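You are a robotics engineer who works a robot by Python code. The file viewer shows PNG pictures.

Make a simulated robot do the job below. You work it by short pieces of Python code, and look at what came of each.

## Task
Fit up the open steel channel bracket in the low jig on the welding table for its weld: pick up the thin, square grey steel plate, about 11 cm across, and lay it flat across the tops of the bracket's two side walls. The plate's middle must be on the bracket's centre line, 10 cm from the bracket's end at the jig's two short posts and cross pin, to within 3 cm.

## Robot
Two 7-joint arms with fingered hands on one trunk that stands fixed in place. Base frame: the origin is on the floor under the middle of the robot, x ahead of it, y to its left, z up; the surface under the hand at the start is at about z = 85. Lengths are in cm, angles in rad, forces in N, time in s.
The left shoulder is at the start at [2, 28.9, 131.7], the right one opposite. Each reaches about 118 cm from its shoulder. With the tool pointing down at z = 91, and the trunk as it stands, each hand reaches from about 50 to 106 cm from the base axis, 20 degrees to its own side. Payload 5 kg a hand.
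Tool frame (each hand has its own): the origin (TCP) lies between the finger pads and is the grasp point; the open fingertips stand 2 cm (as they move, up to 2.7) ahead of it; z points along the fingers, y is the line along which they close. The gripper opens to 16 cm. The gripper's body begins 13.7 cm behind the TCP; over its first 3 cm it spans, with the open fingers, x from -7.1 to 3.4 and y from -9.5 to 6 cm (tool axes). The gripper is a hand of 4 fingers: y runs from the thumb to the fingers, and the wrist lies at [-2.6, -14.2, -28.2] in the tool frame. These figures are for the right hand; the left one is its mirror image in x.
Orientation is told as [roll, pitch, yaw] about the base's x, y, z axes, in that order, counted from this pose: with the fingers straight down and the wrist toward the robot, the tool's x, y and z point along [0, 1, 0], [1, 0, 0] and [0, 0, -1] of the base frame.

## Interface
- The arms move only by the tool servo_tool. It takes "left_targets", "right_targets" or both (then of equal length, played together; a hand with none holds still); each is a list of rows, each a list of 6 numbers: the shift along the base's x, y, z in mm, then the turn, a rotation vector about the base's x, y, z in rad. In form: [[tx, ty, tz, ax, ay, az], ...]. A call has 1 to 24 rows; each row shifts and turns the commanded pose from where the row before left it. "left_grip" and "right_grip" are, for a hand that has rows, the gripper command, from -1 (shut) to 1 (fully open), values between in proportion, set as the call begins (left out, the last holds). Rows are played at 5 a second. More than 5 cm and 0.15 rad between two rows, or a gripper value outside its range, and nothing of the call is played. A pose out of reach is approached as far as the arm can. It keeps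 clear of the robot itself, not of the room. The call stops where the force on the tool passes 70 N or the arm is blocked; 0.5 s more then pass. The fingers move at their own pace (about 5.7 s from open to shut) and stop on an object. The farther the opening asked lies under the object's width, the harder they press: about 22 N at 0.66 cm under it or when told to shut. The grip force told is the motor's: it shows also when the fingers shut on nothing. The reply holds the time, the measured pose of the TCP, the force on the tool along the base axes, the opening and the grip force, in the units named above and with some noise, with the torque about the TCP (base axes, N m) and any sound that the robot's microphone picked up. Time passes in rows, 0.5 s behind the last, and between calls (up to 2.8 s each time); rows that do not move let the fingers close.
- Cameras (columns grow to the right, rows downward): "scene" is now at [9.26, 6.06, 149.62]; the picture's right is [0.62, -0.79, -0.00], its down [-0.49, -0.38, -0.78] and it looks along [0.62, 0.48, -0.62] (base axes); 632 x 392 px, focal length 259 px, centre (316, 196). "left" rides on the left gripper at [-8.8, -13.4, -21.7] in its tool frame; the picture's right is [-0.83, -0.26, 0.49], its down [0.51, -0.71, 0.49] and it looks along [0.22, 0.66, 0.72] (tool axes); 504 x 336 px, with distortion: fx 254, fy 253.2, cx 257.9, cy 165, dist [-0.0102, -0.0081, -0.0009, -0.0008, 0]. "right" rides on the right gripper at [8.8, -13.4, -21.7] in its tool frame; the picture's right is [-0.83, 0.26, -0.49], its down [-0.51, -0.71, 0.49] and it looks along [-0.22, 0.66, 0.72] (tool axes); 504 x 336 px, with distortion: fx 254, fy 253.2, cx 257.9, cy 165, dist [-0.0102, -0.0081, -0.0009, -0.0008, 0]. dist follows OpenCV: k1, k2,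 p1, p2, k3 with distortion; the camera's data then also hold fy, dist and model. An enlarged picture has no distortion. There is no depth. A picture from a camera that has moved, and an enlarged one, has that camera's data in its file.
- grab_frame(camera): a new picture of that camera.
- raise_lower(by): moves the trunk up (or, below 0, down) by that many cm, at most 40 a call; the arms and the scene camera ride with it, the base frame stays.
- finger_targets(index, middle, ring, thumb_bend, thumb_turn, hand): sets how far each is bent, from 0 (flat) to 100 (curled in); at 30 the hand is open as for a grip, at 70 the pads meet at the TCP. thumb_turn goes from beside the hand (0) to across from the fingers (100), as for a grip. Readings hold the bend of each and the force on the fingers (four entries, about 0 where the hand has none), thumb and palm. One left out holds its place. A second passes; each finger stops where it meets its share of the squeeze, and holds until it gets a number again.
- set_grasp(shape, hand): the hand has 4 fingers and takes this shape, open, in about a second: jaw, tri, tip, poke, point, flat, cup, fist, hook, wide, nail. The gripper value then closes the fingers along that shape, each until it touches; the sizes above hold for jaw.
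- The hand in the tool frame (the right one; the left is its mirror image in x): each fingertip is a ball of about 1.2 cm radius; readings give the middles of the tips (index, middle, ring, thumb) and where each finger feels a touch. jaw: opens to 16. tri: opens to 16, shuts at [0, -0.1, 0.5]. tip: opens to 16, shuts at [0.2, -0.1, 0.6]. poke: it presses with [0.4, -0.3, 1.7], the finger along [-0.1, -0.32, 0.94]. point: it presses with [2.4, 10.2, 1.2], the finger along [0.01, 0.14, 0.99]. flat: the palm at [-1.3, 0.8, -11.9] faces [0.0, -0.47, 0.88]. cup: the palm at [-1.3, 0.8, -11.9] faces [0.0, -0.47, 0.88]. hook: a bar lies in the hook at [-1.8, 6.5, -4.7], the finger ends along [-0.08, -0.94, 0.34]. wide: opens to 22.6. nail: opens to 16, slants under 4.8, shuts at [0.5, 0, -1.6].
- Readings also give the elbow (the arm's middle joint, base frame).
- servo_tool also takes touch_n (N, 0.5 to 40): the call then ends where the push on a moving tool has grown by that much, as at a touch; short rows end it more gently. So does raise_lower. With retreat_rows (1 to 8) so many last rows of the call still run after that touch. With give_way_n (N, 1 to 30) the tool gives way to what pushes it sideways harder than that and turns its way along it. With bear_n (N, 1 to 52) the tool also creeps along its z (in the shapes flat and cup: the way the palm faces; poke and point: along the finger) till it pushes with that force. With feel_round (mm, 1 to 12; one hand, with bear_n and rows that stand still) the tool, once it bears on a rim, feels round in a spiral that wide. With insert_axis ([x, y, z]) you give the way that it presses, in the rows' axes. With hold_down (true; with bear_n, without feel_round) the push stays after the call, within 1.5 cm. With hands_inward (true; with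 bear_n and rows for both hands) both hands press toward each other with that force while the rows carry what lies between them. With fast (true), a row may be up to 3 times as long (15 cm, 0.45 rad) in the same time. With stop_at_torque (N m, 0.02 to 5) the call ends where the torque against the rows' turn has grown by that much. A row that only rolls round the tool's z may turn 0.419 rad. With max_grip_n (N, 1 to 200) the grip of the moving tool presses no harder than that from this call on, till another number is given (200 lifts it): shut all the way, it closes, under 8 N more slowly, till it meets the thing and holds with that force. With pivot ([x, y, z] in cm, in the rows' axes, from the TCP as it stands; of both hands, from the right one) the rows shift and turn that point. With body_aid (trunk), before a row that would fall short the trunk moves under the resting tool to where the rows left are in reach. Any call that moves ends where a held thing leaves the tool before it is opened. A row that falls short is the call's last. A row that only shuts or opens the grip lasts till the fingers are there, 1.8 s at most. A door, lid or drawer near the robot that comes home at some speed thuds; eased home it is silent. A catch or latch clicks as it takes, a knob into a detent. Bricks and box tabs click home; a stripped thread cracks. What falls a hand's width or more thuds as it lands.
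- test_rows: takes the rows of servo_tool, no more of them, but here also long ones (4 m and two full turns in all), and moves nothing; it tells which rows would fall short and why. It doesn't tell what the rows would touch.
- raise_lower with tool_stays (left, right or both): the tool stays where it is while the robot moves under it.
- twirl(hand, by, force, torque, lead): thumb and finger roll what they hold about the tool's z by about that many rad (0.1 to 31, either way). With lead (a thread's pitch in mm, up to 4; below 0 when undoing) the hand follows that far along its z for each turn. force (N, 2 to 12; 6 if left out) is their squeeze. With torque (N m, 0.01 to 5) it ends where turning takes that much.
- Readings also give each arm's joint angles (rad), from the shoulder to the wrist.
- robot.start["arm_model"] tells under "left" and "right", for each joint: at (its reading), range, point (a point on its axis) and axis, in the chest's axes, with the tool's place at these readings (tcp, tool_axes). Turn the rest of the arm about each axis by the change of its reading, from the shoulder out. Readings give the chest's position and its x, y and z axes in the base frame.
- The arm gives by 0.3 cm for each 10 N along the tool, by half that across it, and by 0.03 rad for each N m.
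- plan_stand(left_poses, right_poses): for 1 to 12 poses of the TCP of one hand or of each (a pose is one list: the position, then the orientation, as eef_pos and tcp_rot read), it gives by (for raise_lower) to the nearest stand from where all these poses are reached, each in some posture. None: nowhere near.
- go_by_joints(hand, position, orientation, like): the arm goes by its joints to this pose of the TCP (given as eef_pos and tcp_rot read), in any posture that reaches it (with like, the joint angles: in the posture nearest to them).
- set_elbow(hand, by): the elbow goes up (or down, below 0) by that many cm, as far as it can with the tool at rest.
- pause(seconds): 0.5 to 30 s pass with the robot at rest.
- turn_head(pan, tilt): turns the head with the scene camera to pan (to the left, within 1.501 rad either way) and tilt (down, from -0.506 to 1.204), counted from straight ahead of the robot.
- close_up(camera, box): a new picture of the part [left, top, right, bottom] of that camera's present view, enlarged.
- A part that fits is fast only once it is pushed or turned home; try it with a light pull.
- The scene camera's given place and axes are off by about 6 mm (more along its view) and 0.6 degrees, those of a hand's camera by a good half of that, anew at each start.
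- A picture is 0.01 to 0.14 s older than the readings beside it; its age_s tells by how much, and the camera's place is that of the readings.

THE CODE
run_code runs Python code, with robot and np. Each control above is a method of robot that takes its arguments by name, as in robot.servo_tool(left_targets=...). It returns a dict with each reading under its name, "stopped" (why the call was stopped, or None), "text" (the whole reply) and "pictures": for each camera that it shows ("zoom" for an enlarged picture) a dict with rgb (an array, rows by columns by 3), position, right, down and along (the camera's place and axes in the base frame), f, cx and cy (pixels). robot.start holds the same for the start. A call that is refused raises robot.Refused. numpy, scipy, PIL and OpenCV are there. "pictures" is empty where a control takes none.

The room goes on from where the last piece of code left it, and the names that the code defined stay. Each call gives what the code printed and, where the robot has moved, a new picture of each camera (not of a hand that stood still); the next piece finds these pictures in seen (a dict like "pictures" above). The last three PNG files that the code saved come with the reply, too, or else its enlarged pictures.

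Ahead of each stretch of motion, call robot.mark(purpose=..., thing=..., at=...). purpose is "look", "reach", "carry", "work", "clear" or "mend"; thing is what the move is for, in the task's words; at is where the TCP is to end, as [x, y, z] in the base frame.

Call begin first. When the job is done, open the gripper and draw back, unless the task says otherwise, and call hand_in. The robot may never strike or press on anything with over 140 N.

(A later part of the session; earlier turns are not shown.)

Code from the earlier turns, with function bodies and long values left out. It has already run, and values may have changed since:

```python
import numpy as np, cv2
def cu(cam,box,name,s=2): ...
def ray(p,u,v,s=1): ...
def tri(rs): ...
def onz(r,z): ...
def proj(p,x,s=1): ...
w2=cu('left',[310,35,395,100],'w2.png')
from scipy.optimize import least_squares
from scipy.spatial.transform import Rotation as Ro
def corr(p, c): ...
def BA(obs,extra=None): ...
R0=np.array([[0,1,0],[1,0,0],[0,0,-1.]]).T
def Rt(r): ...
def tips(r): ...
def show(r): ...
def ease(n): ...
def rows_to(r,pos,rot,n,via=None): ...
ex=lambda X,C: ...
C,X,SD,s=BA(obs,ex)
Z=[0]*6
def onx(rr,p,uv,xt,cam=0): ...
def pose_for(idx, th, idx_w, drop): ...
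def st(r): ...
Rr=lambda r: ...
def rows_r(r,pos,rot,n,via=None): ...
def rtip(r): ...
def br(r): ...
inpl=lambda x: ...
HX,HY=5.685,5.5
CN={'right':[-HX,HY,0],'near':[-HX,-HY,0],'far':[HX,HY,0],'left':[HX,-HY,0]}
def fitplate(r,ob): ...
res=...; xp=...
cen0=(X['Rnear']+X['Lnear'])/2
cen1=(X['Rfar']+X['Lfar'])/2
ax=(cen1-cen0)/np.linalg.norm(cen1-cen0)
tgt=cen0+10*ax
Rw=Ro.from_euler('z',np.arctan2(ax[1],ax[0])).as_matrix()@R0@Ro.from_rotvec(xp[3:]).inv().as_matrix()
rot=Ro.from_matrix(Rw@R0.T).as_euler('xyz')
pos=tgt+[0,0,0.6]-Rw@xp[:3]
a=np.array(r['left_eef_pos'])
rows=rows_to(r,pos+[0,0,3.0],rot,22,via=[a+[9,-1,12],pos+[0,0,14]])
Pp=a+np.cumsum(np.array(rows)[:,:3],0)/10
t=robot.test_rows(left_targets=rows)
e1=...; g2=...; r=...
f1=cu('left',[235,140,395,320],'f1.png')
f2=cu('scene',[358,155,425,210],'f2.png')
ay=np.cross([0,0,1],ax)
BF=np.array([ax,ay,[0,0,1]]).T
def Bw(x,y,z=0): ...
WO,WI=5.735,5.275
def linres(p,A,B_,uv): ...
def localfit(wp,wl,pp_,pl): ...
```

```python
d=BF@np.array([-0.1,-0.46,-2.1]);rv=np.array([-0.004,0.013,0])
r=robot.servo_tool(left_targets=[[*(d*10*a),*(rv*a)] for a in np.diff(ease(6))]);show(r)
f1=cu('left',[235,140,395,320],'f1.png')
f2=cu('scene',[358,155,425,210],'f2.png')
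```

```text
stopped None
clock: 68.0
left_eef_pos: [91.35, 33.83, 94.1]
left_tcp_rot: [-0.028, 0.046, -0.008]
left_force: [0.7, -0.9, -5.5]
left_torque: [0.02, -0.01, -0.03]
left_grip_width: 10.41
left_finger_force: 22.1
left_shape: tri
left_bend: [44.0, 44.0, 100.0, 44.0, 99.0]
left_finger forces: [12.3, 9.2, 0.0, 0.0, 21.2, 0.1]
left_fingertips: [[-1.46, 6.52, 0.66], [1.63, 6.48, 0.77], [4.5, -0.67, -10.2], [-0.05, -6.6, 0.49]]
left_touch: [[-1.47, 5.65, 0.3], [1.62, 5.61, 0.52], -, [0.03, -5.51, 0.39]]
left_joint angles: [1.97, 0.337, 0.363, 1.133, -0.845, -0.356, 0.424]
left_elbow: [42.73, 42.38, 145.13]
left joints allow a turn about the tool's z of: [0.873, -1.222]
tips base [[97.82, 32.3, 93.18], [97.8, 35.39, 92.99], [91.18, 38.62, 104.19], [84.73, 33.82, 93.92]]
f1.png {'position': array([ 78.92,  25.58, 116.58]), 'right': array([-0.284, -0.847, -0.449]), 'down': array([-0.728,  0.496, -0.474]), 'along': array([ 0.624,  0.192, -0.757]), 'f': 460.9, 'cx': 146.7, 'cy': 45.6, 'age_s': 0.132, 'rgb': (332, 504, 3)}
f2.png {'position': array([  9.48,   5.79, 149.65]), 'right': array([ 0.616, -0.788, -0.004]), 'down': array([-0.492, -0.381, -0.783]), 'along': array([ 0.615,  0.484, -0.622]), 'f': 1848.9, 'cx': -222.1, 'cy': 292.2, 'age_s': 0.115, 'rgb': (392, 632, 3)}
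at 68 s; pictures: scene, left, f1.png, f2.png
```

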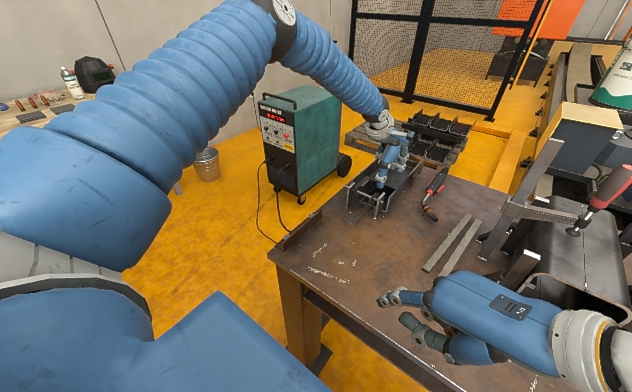

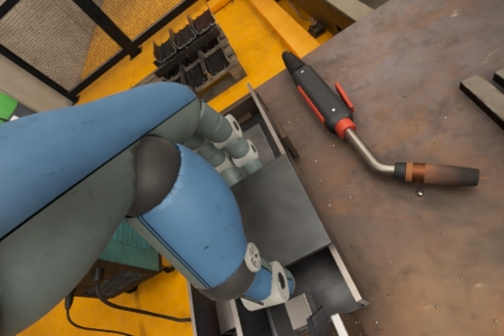

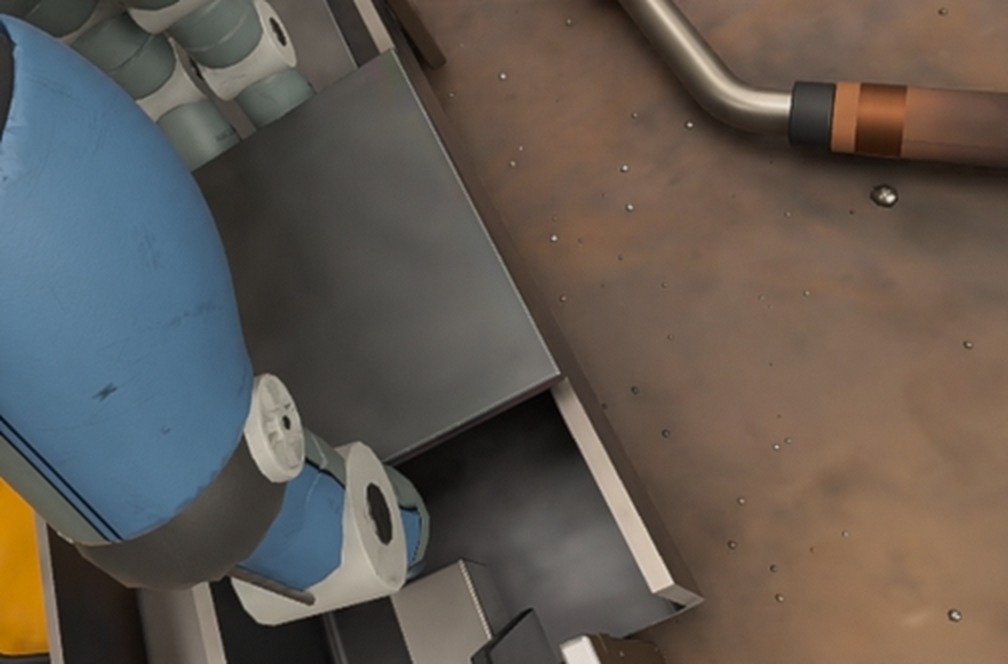

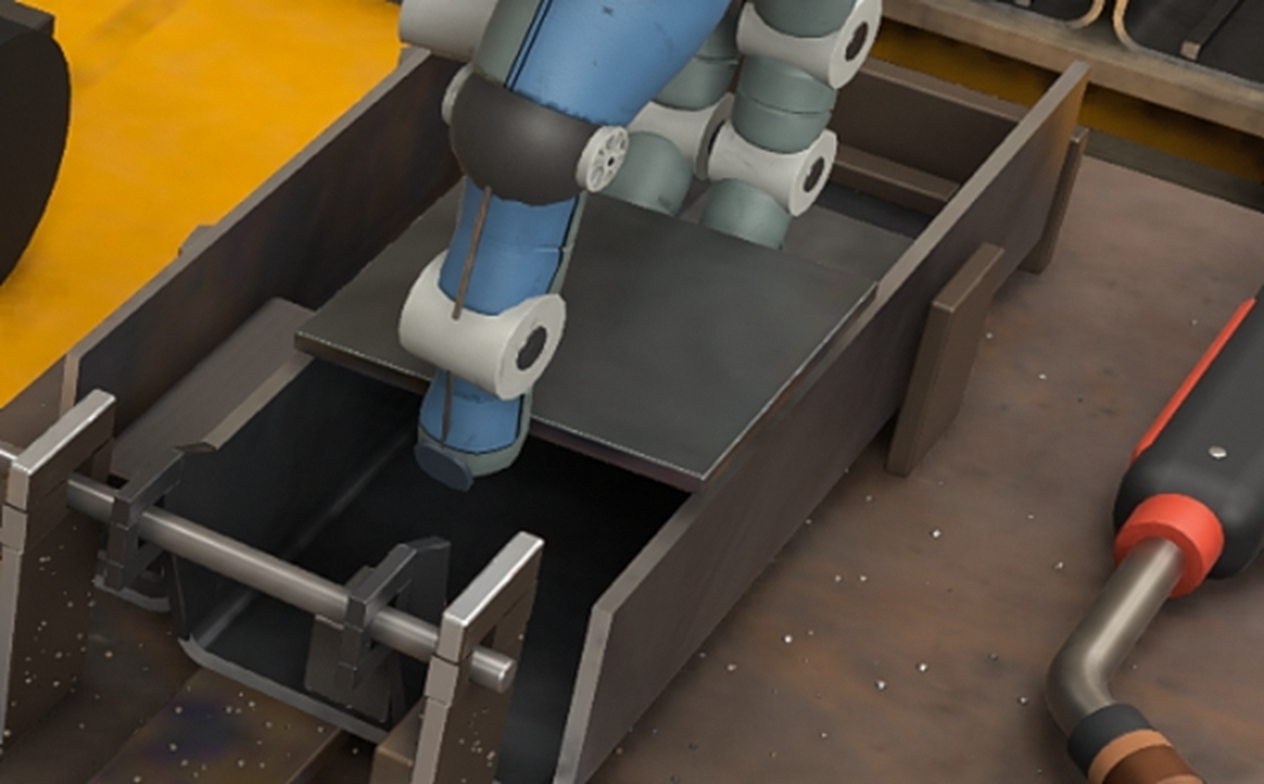

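```python
SW=[(Bw(0,-WO),0,f2,(613,612)),(Bw(0,-WI),0,f2,(596,605)),(X['Rfar'],0,f2,(1082,63))]
xf=localfit([(Bw(0,-WO),1,f1,(676,584)),(Bw(0,-WI),1,f1,(653,593)),(X['ball'],1,f1,(884,195))]+SW,
[(-WO,1,f1,(367,0)),(-WI,1,f1,(353,0)),(-WO,1,f1,(568,379)),(-WI,1,f1,(550,389)),(WI,1,f1,(226,663)),(WO,1,f1,(206,663)),(WI,1,f1,(210,583)),(WO,1,f1,(192,586)),(WI,0,f2,(218,448)),(WI,0,f2,(313,358)),(WO,0,f2,(203,440))],
[('right',1,f1,(393,49)),('near',1,f1,(564,373)),('right',0,f2,(878,283)),('near',0,f2,(704,478)),('left',0,f2,(296,333))],
[('near','left',1,f1,(386,462)),('right','far',1,f1,(192,170))])
if abs(xf[1])<0.35:
    dy=-xf[1]*10*0.7
    rows=[[0,dy*a,z,0,0,0] for a,z in zip([.6,.4,0,0,0,0,0,0,0,0],[-1,-1.5,-1.5,-1,-1,-1,-1,-1,-.5,-.5])]
    r=robot.servo_tool(left_targets=rows,touch_n=7);show(r)
    f1=cu('left',[235,140,395,320],'f1.png')
    f2=cu('scene',[358,155,425,210],'f2.png')
```

```text
cost 21.859561185950984 cams [ 0.119 -0.051 -0.025  0.001 -0.001  0.003 -0.487  0.116  0.261 -0.
 -0.     0.004]
plate top centre in bracket frame [10.075 -0.128  1.196] [0.044 0.025 0.051] rot [-0.029 -0.003 -0.001] [0.006 0.005 0.004]
stopped None
clock: 70.2
left_eef_pos: [91.37, 33.94, 93.5]
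left_tcp_rot: [-0.031, 0.048, -0.005]
left_force: [0.5, -0.5, 0.2]
left_torque: [0.03, 0.13, 0.04]
left_grip_width: 10.39
left_finger_force: 22.0
left_shape: tri
left_bend: [44.0, 44.0, 100.0, 44.0, 99.0]
left_finger forces: [11.8, 8.3, 0.1, 0.0, 21.3, 0.0]
left_fingertips: [[-1.46, 6.52, 0.66], [1.63, 6.48, 0.77], [4.5, -0.67, -10.2], [-0.05, -6.6, 0.49]]
left_touch: [[-1.49, 5.67, 0.39], [1.47, 5.58, 0.15], -, [0.0, -5.5, 0.35]]
left_joint angles: [1.957, 0.337, 0.365, 1.124, -0.841, -0.354, 0.417]
left_elbow: [42.64, 42.27, 145.01]
left joints allow a turn about the tool's z of: [0.873, -1.222]
tips base [[97.85, 32.43, 92.57], [97.81, 35.51, 92.37], [91.21, 38.75, 103.58], [84.75, 33.91, 93.33]]
f1.png {'position': array([ 79.  ,  25.86, 115.98]), 'right': array([-0.285, -0.847, -0.449]), 'down': array([-0.73 ,  0.496, -0.471]), 'along': array([ 0.621,  0.193, -0.759]), 'f': 460.9, 'cx': 146.7, 'cy': 45.6, 'age_s': 0.107, 'rgb': (332, 504, 3)}
f2.png {'position': array([  9.39,   5.77, 149.66]), 'right': array([ 0.616, -0.788, -0.004]), 'down': array([-0.492, -0.38 , -0.783]), 'along': array([ 0.615,  0.485, -0.622]), 'f': 1848.9, 'cx': -222.1, 'cy': 292.2, 'age_s': 0.123, 'rgb': (392, 632, 3)}
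at 70 s; pictures: scene, left, f1.png, f2.png
```

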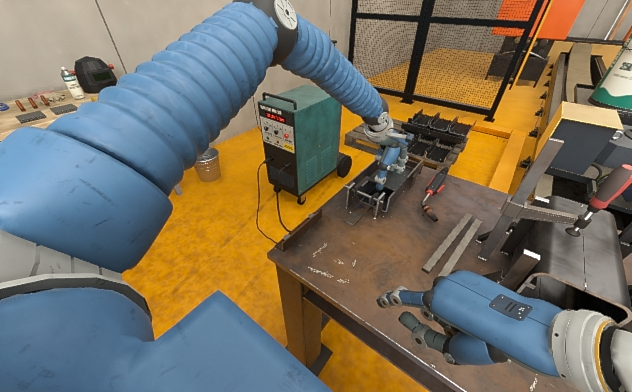

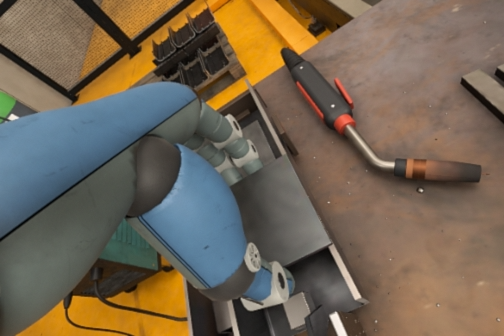

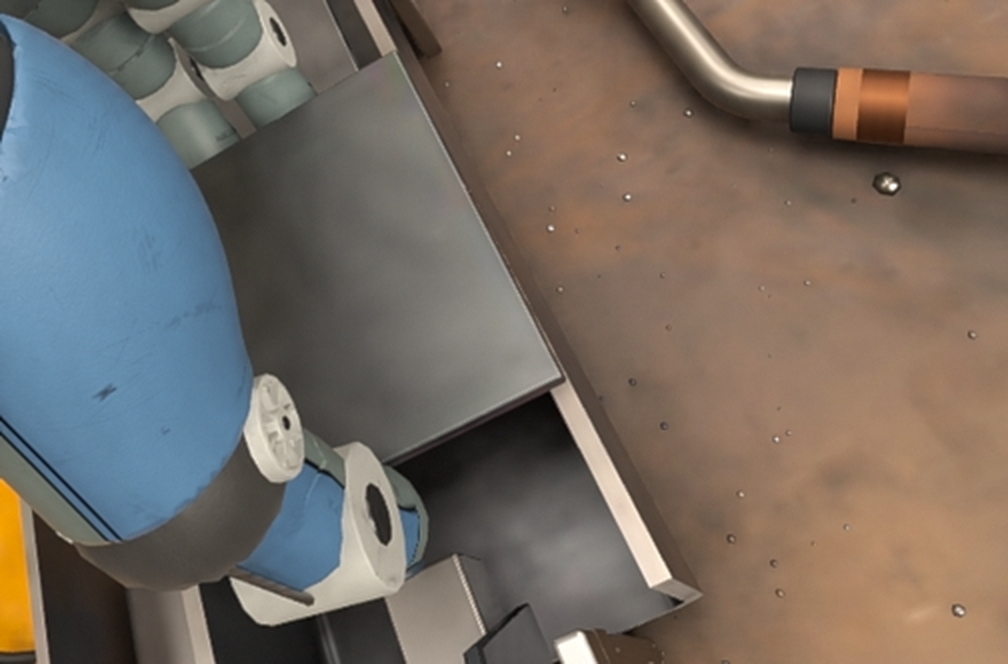

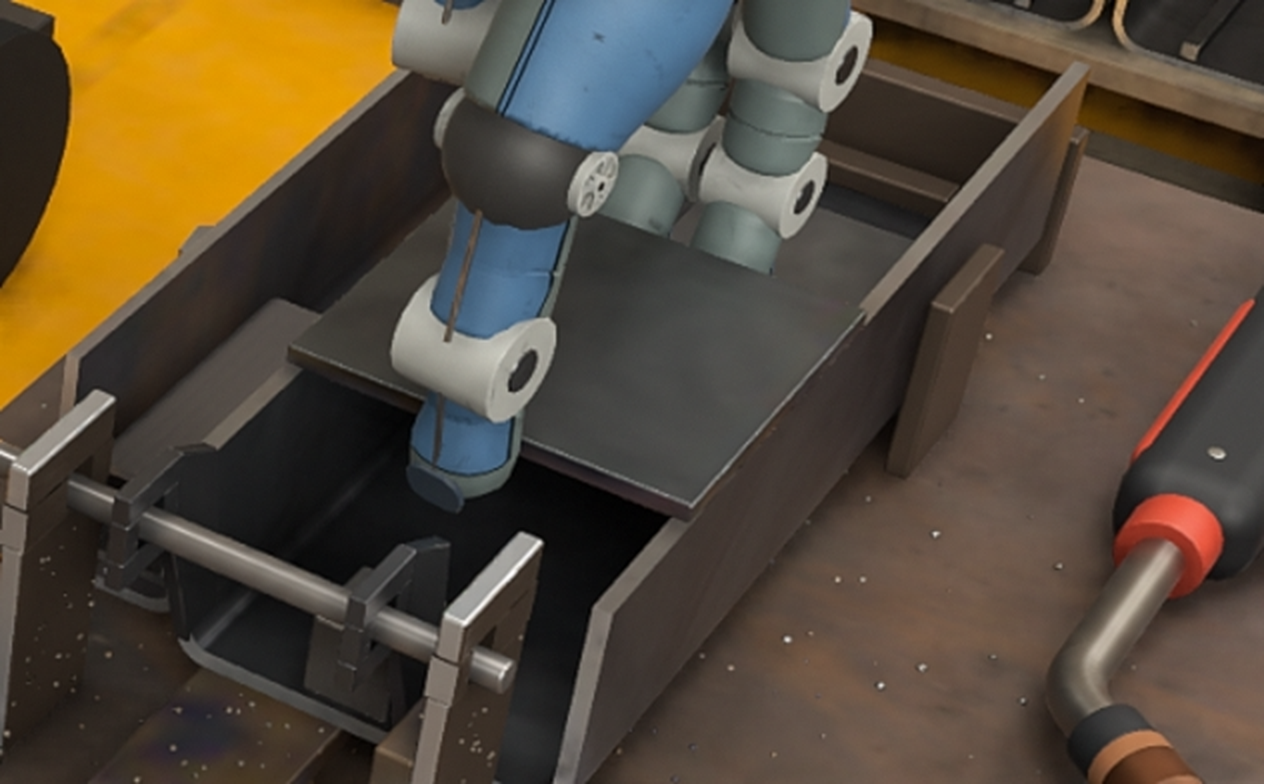

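```python
a=np.array(r['left_eef_pos']);end=np.array([76,46,112.])
robot.mark(purpose='clear',thing='thin square grey steel plate',at=end.tolist())
r=robot.servo_tool(left_targets=[Z]*3,left_grip=0.6);show(r)
if r['left_grip_width']>12 and max(r['left_finger forces'])<1:
    rows=rows_to(r,end,[0,0,0],14,via=[a+[0,0,8],a+[0,0,15]])
    r=robot.servo_tool(left_targets=rows);show(r)
    f2=cu('scene',[358,155,425,210],'f2.png')
    u,v=proj(corr(r['pictures']['left'],C[1]),tgt);print(u,v)
    f1=cu('left',[int(u-85),max(0,int(v-75)),int(u+85),int(v+75)],'f1.png')
```

```text
stopped None
clock: 72.2
left_eef_pos: [91.35, 33.99, 93.45]
left_tcp_rot: [-0.033, 0.046, -0.006]
left_force: [0.1, -0.3, -0.5]
left_mean force: [0.23, -0.31, -0.38]
left_torque: [-0.03, -0.02, 0.03]
left_grip_width: 12.84
left_finger_force: 0.0
left_shape: tri
left_bend: [38.0, 38.0, 95.0, 38.0, 99.0]
left_finger forces: [0.0, 0.0, 0.0, 0.0, 0.0, 0.0]
left_fingertips: [[-1.55, 7.7, 0.69], [1.51, 7.62, 0.76], [4.47, -1.15, -8.69], [0.02, -7.86, 0.43]]
left_joint angles: [1.957, 0.339, 0.367, 1.124, -0.84, -0.353, 0.415]
left_elbow: [42.83, 42.48, 144.96]
left joints allow a turn about the tool's z of: [0.873, -1.222]
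tips base [[99.0, 32.37, 92.46], [98.93, 35.43, 92.29], [90.62, 38.75, 102.03], [83.48, 34.04, 93.38]]
stopped None
clock: 76.0
left_eef_pos: [75.99, 45.97, 111.77]
left_tcp_rot: [-0.003, 0.001, 0.0]
left_force: [-0.2, -0.9, 0.0]
left_torque: [0.03, -0.01, 0.03]
left_grip_width: 12.82
left_finger_force: 0.1
left_shape: tri
left_bend: [38.0, 38.0, 95.0, 38.0, 99.0]
left_finger forces: [0.1, 0.0, 0.0, 0.1, 0.0, 0.0]
left_fingertips: [[-1.55, 7.7, 0.69], [1.51, 7.62, 0.76], [4.47, -1.15, -8.69], [0.02, -7.86, 0.43]]
left_joint angles: [2.567, 0.552, 0.091, 1.679, -0.944, -0.328, 0.421]
left_elbow: [25.66, 52.2, 162.08]
left joints allow a turn about the tool's z of: [1.745, -2.618]
tips base [[83.69, 44.42, 111.08], [83.61, 47.48, 111.0], [74.85, 50.47, 120.45], [68.13, 45.99, 111.35]]
f2.png {'position': array([  9.19,   5.88, 149.71]), 'right': array([ 0.616, -0.788, -0.003]), 'down': array([-0.491, -0.381, -0.784]), 'along': array([ 0.616,  0.484, -0.621]), 'f': 1848.9, 'cx': -222.1, 'cy': 292.2, 'age_s': 0.111, 'rgb': (392, 632, 3)}
Traceback (most recent call last):
  File "code49", line 9, in <module>
    u,v=proj(corr(r['pictures']['left'],C[1]),tgt);print(u,v)
                  ~~~~~~~~~~~~~^^^^^^^^
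KeyError: 'left'
at 76 s; pictures: scene, left, f2.png
```

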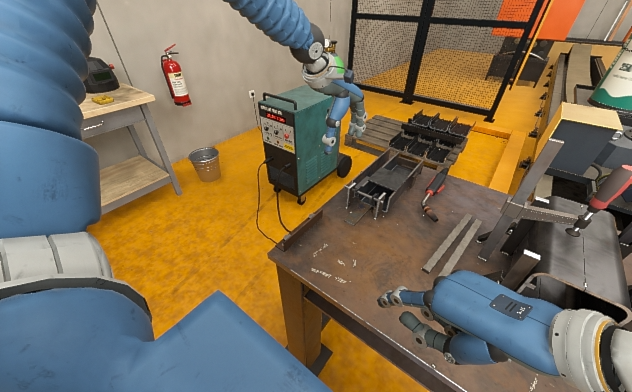

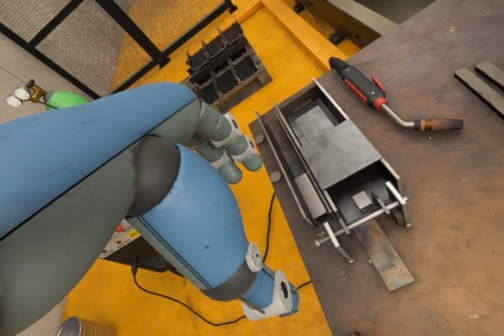

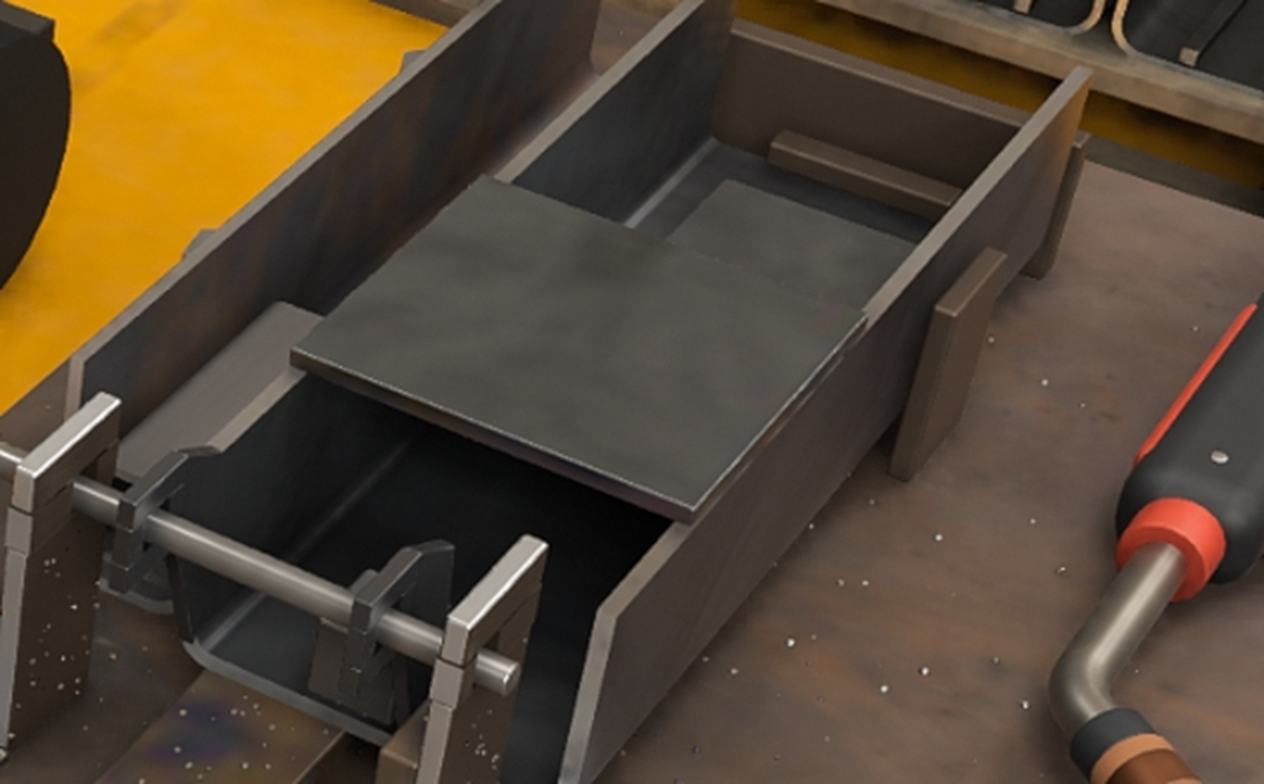

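```python
q=corr(f2,C[0])
c=np.array([onz(ray(q,*uv,2),cen0[2]+0.6) for uv in [(291,348),(694,508),(866,314),(483,174)]])
e=np.array([onz(ray(q,*uv,2),cen0[2]) for uv in [(616,616),(599,609),(221,452)]])
print((c-cen0)@BF,((c-cen0)@BF).mean(0));print((e-cen0)@BF)
f1=cu('left',[270,95,420,240],'f1.png')
```

```text
[[ 4.395  5.713  0.6  ]
 [ 4.35  -5.654  0.6  ]
 [15.262 -5.682  0.6  ]
 [15.382  5.632  0.6  ]] [9.847 0.002 0.6  ]
[[-0.08  -5.739  0.   ]
 [-0.081 -5.294  0.   ]
 [-0.057  5.211  0.   ]]
f1.png {'position': array([ 62.67,  37.25, 133.49]), 'right': array([-0.262, -0.837, -0.481]), 'down': array([-0.71 ,  0.505, -0.492]), 'along': array([ 0.654,  0.213, -0.726]), 'f': 574.4, 'cx': 53.2, 'cy': 159.7, 'age_s': 0.129, 'rgb': (332, 504, 3)}
at 76 s; pictures: f1.png
```

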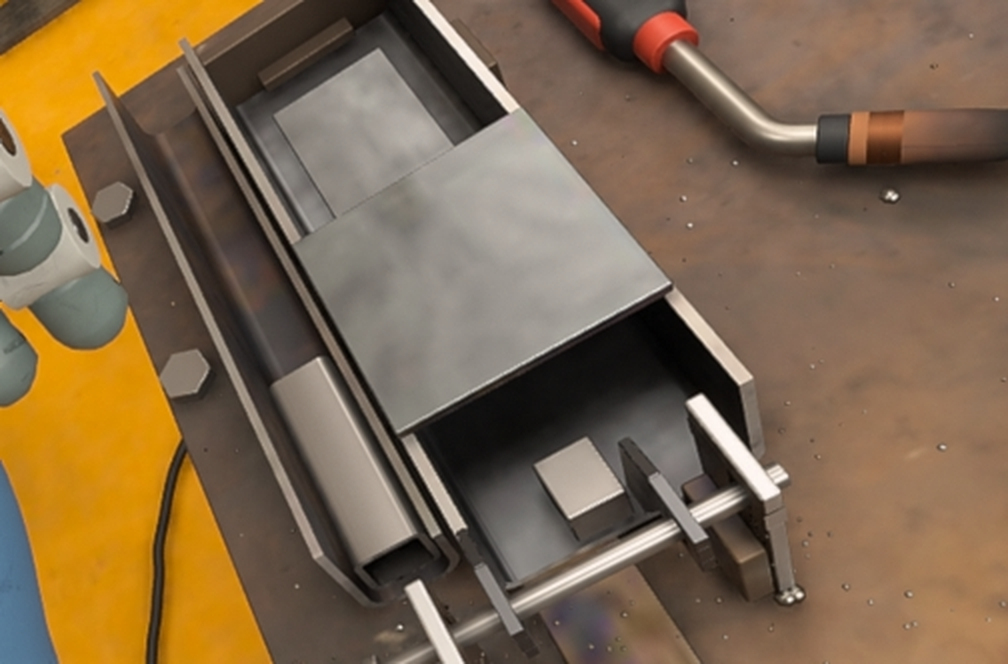

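Request:
hand_in()

```text
Handed in.
```

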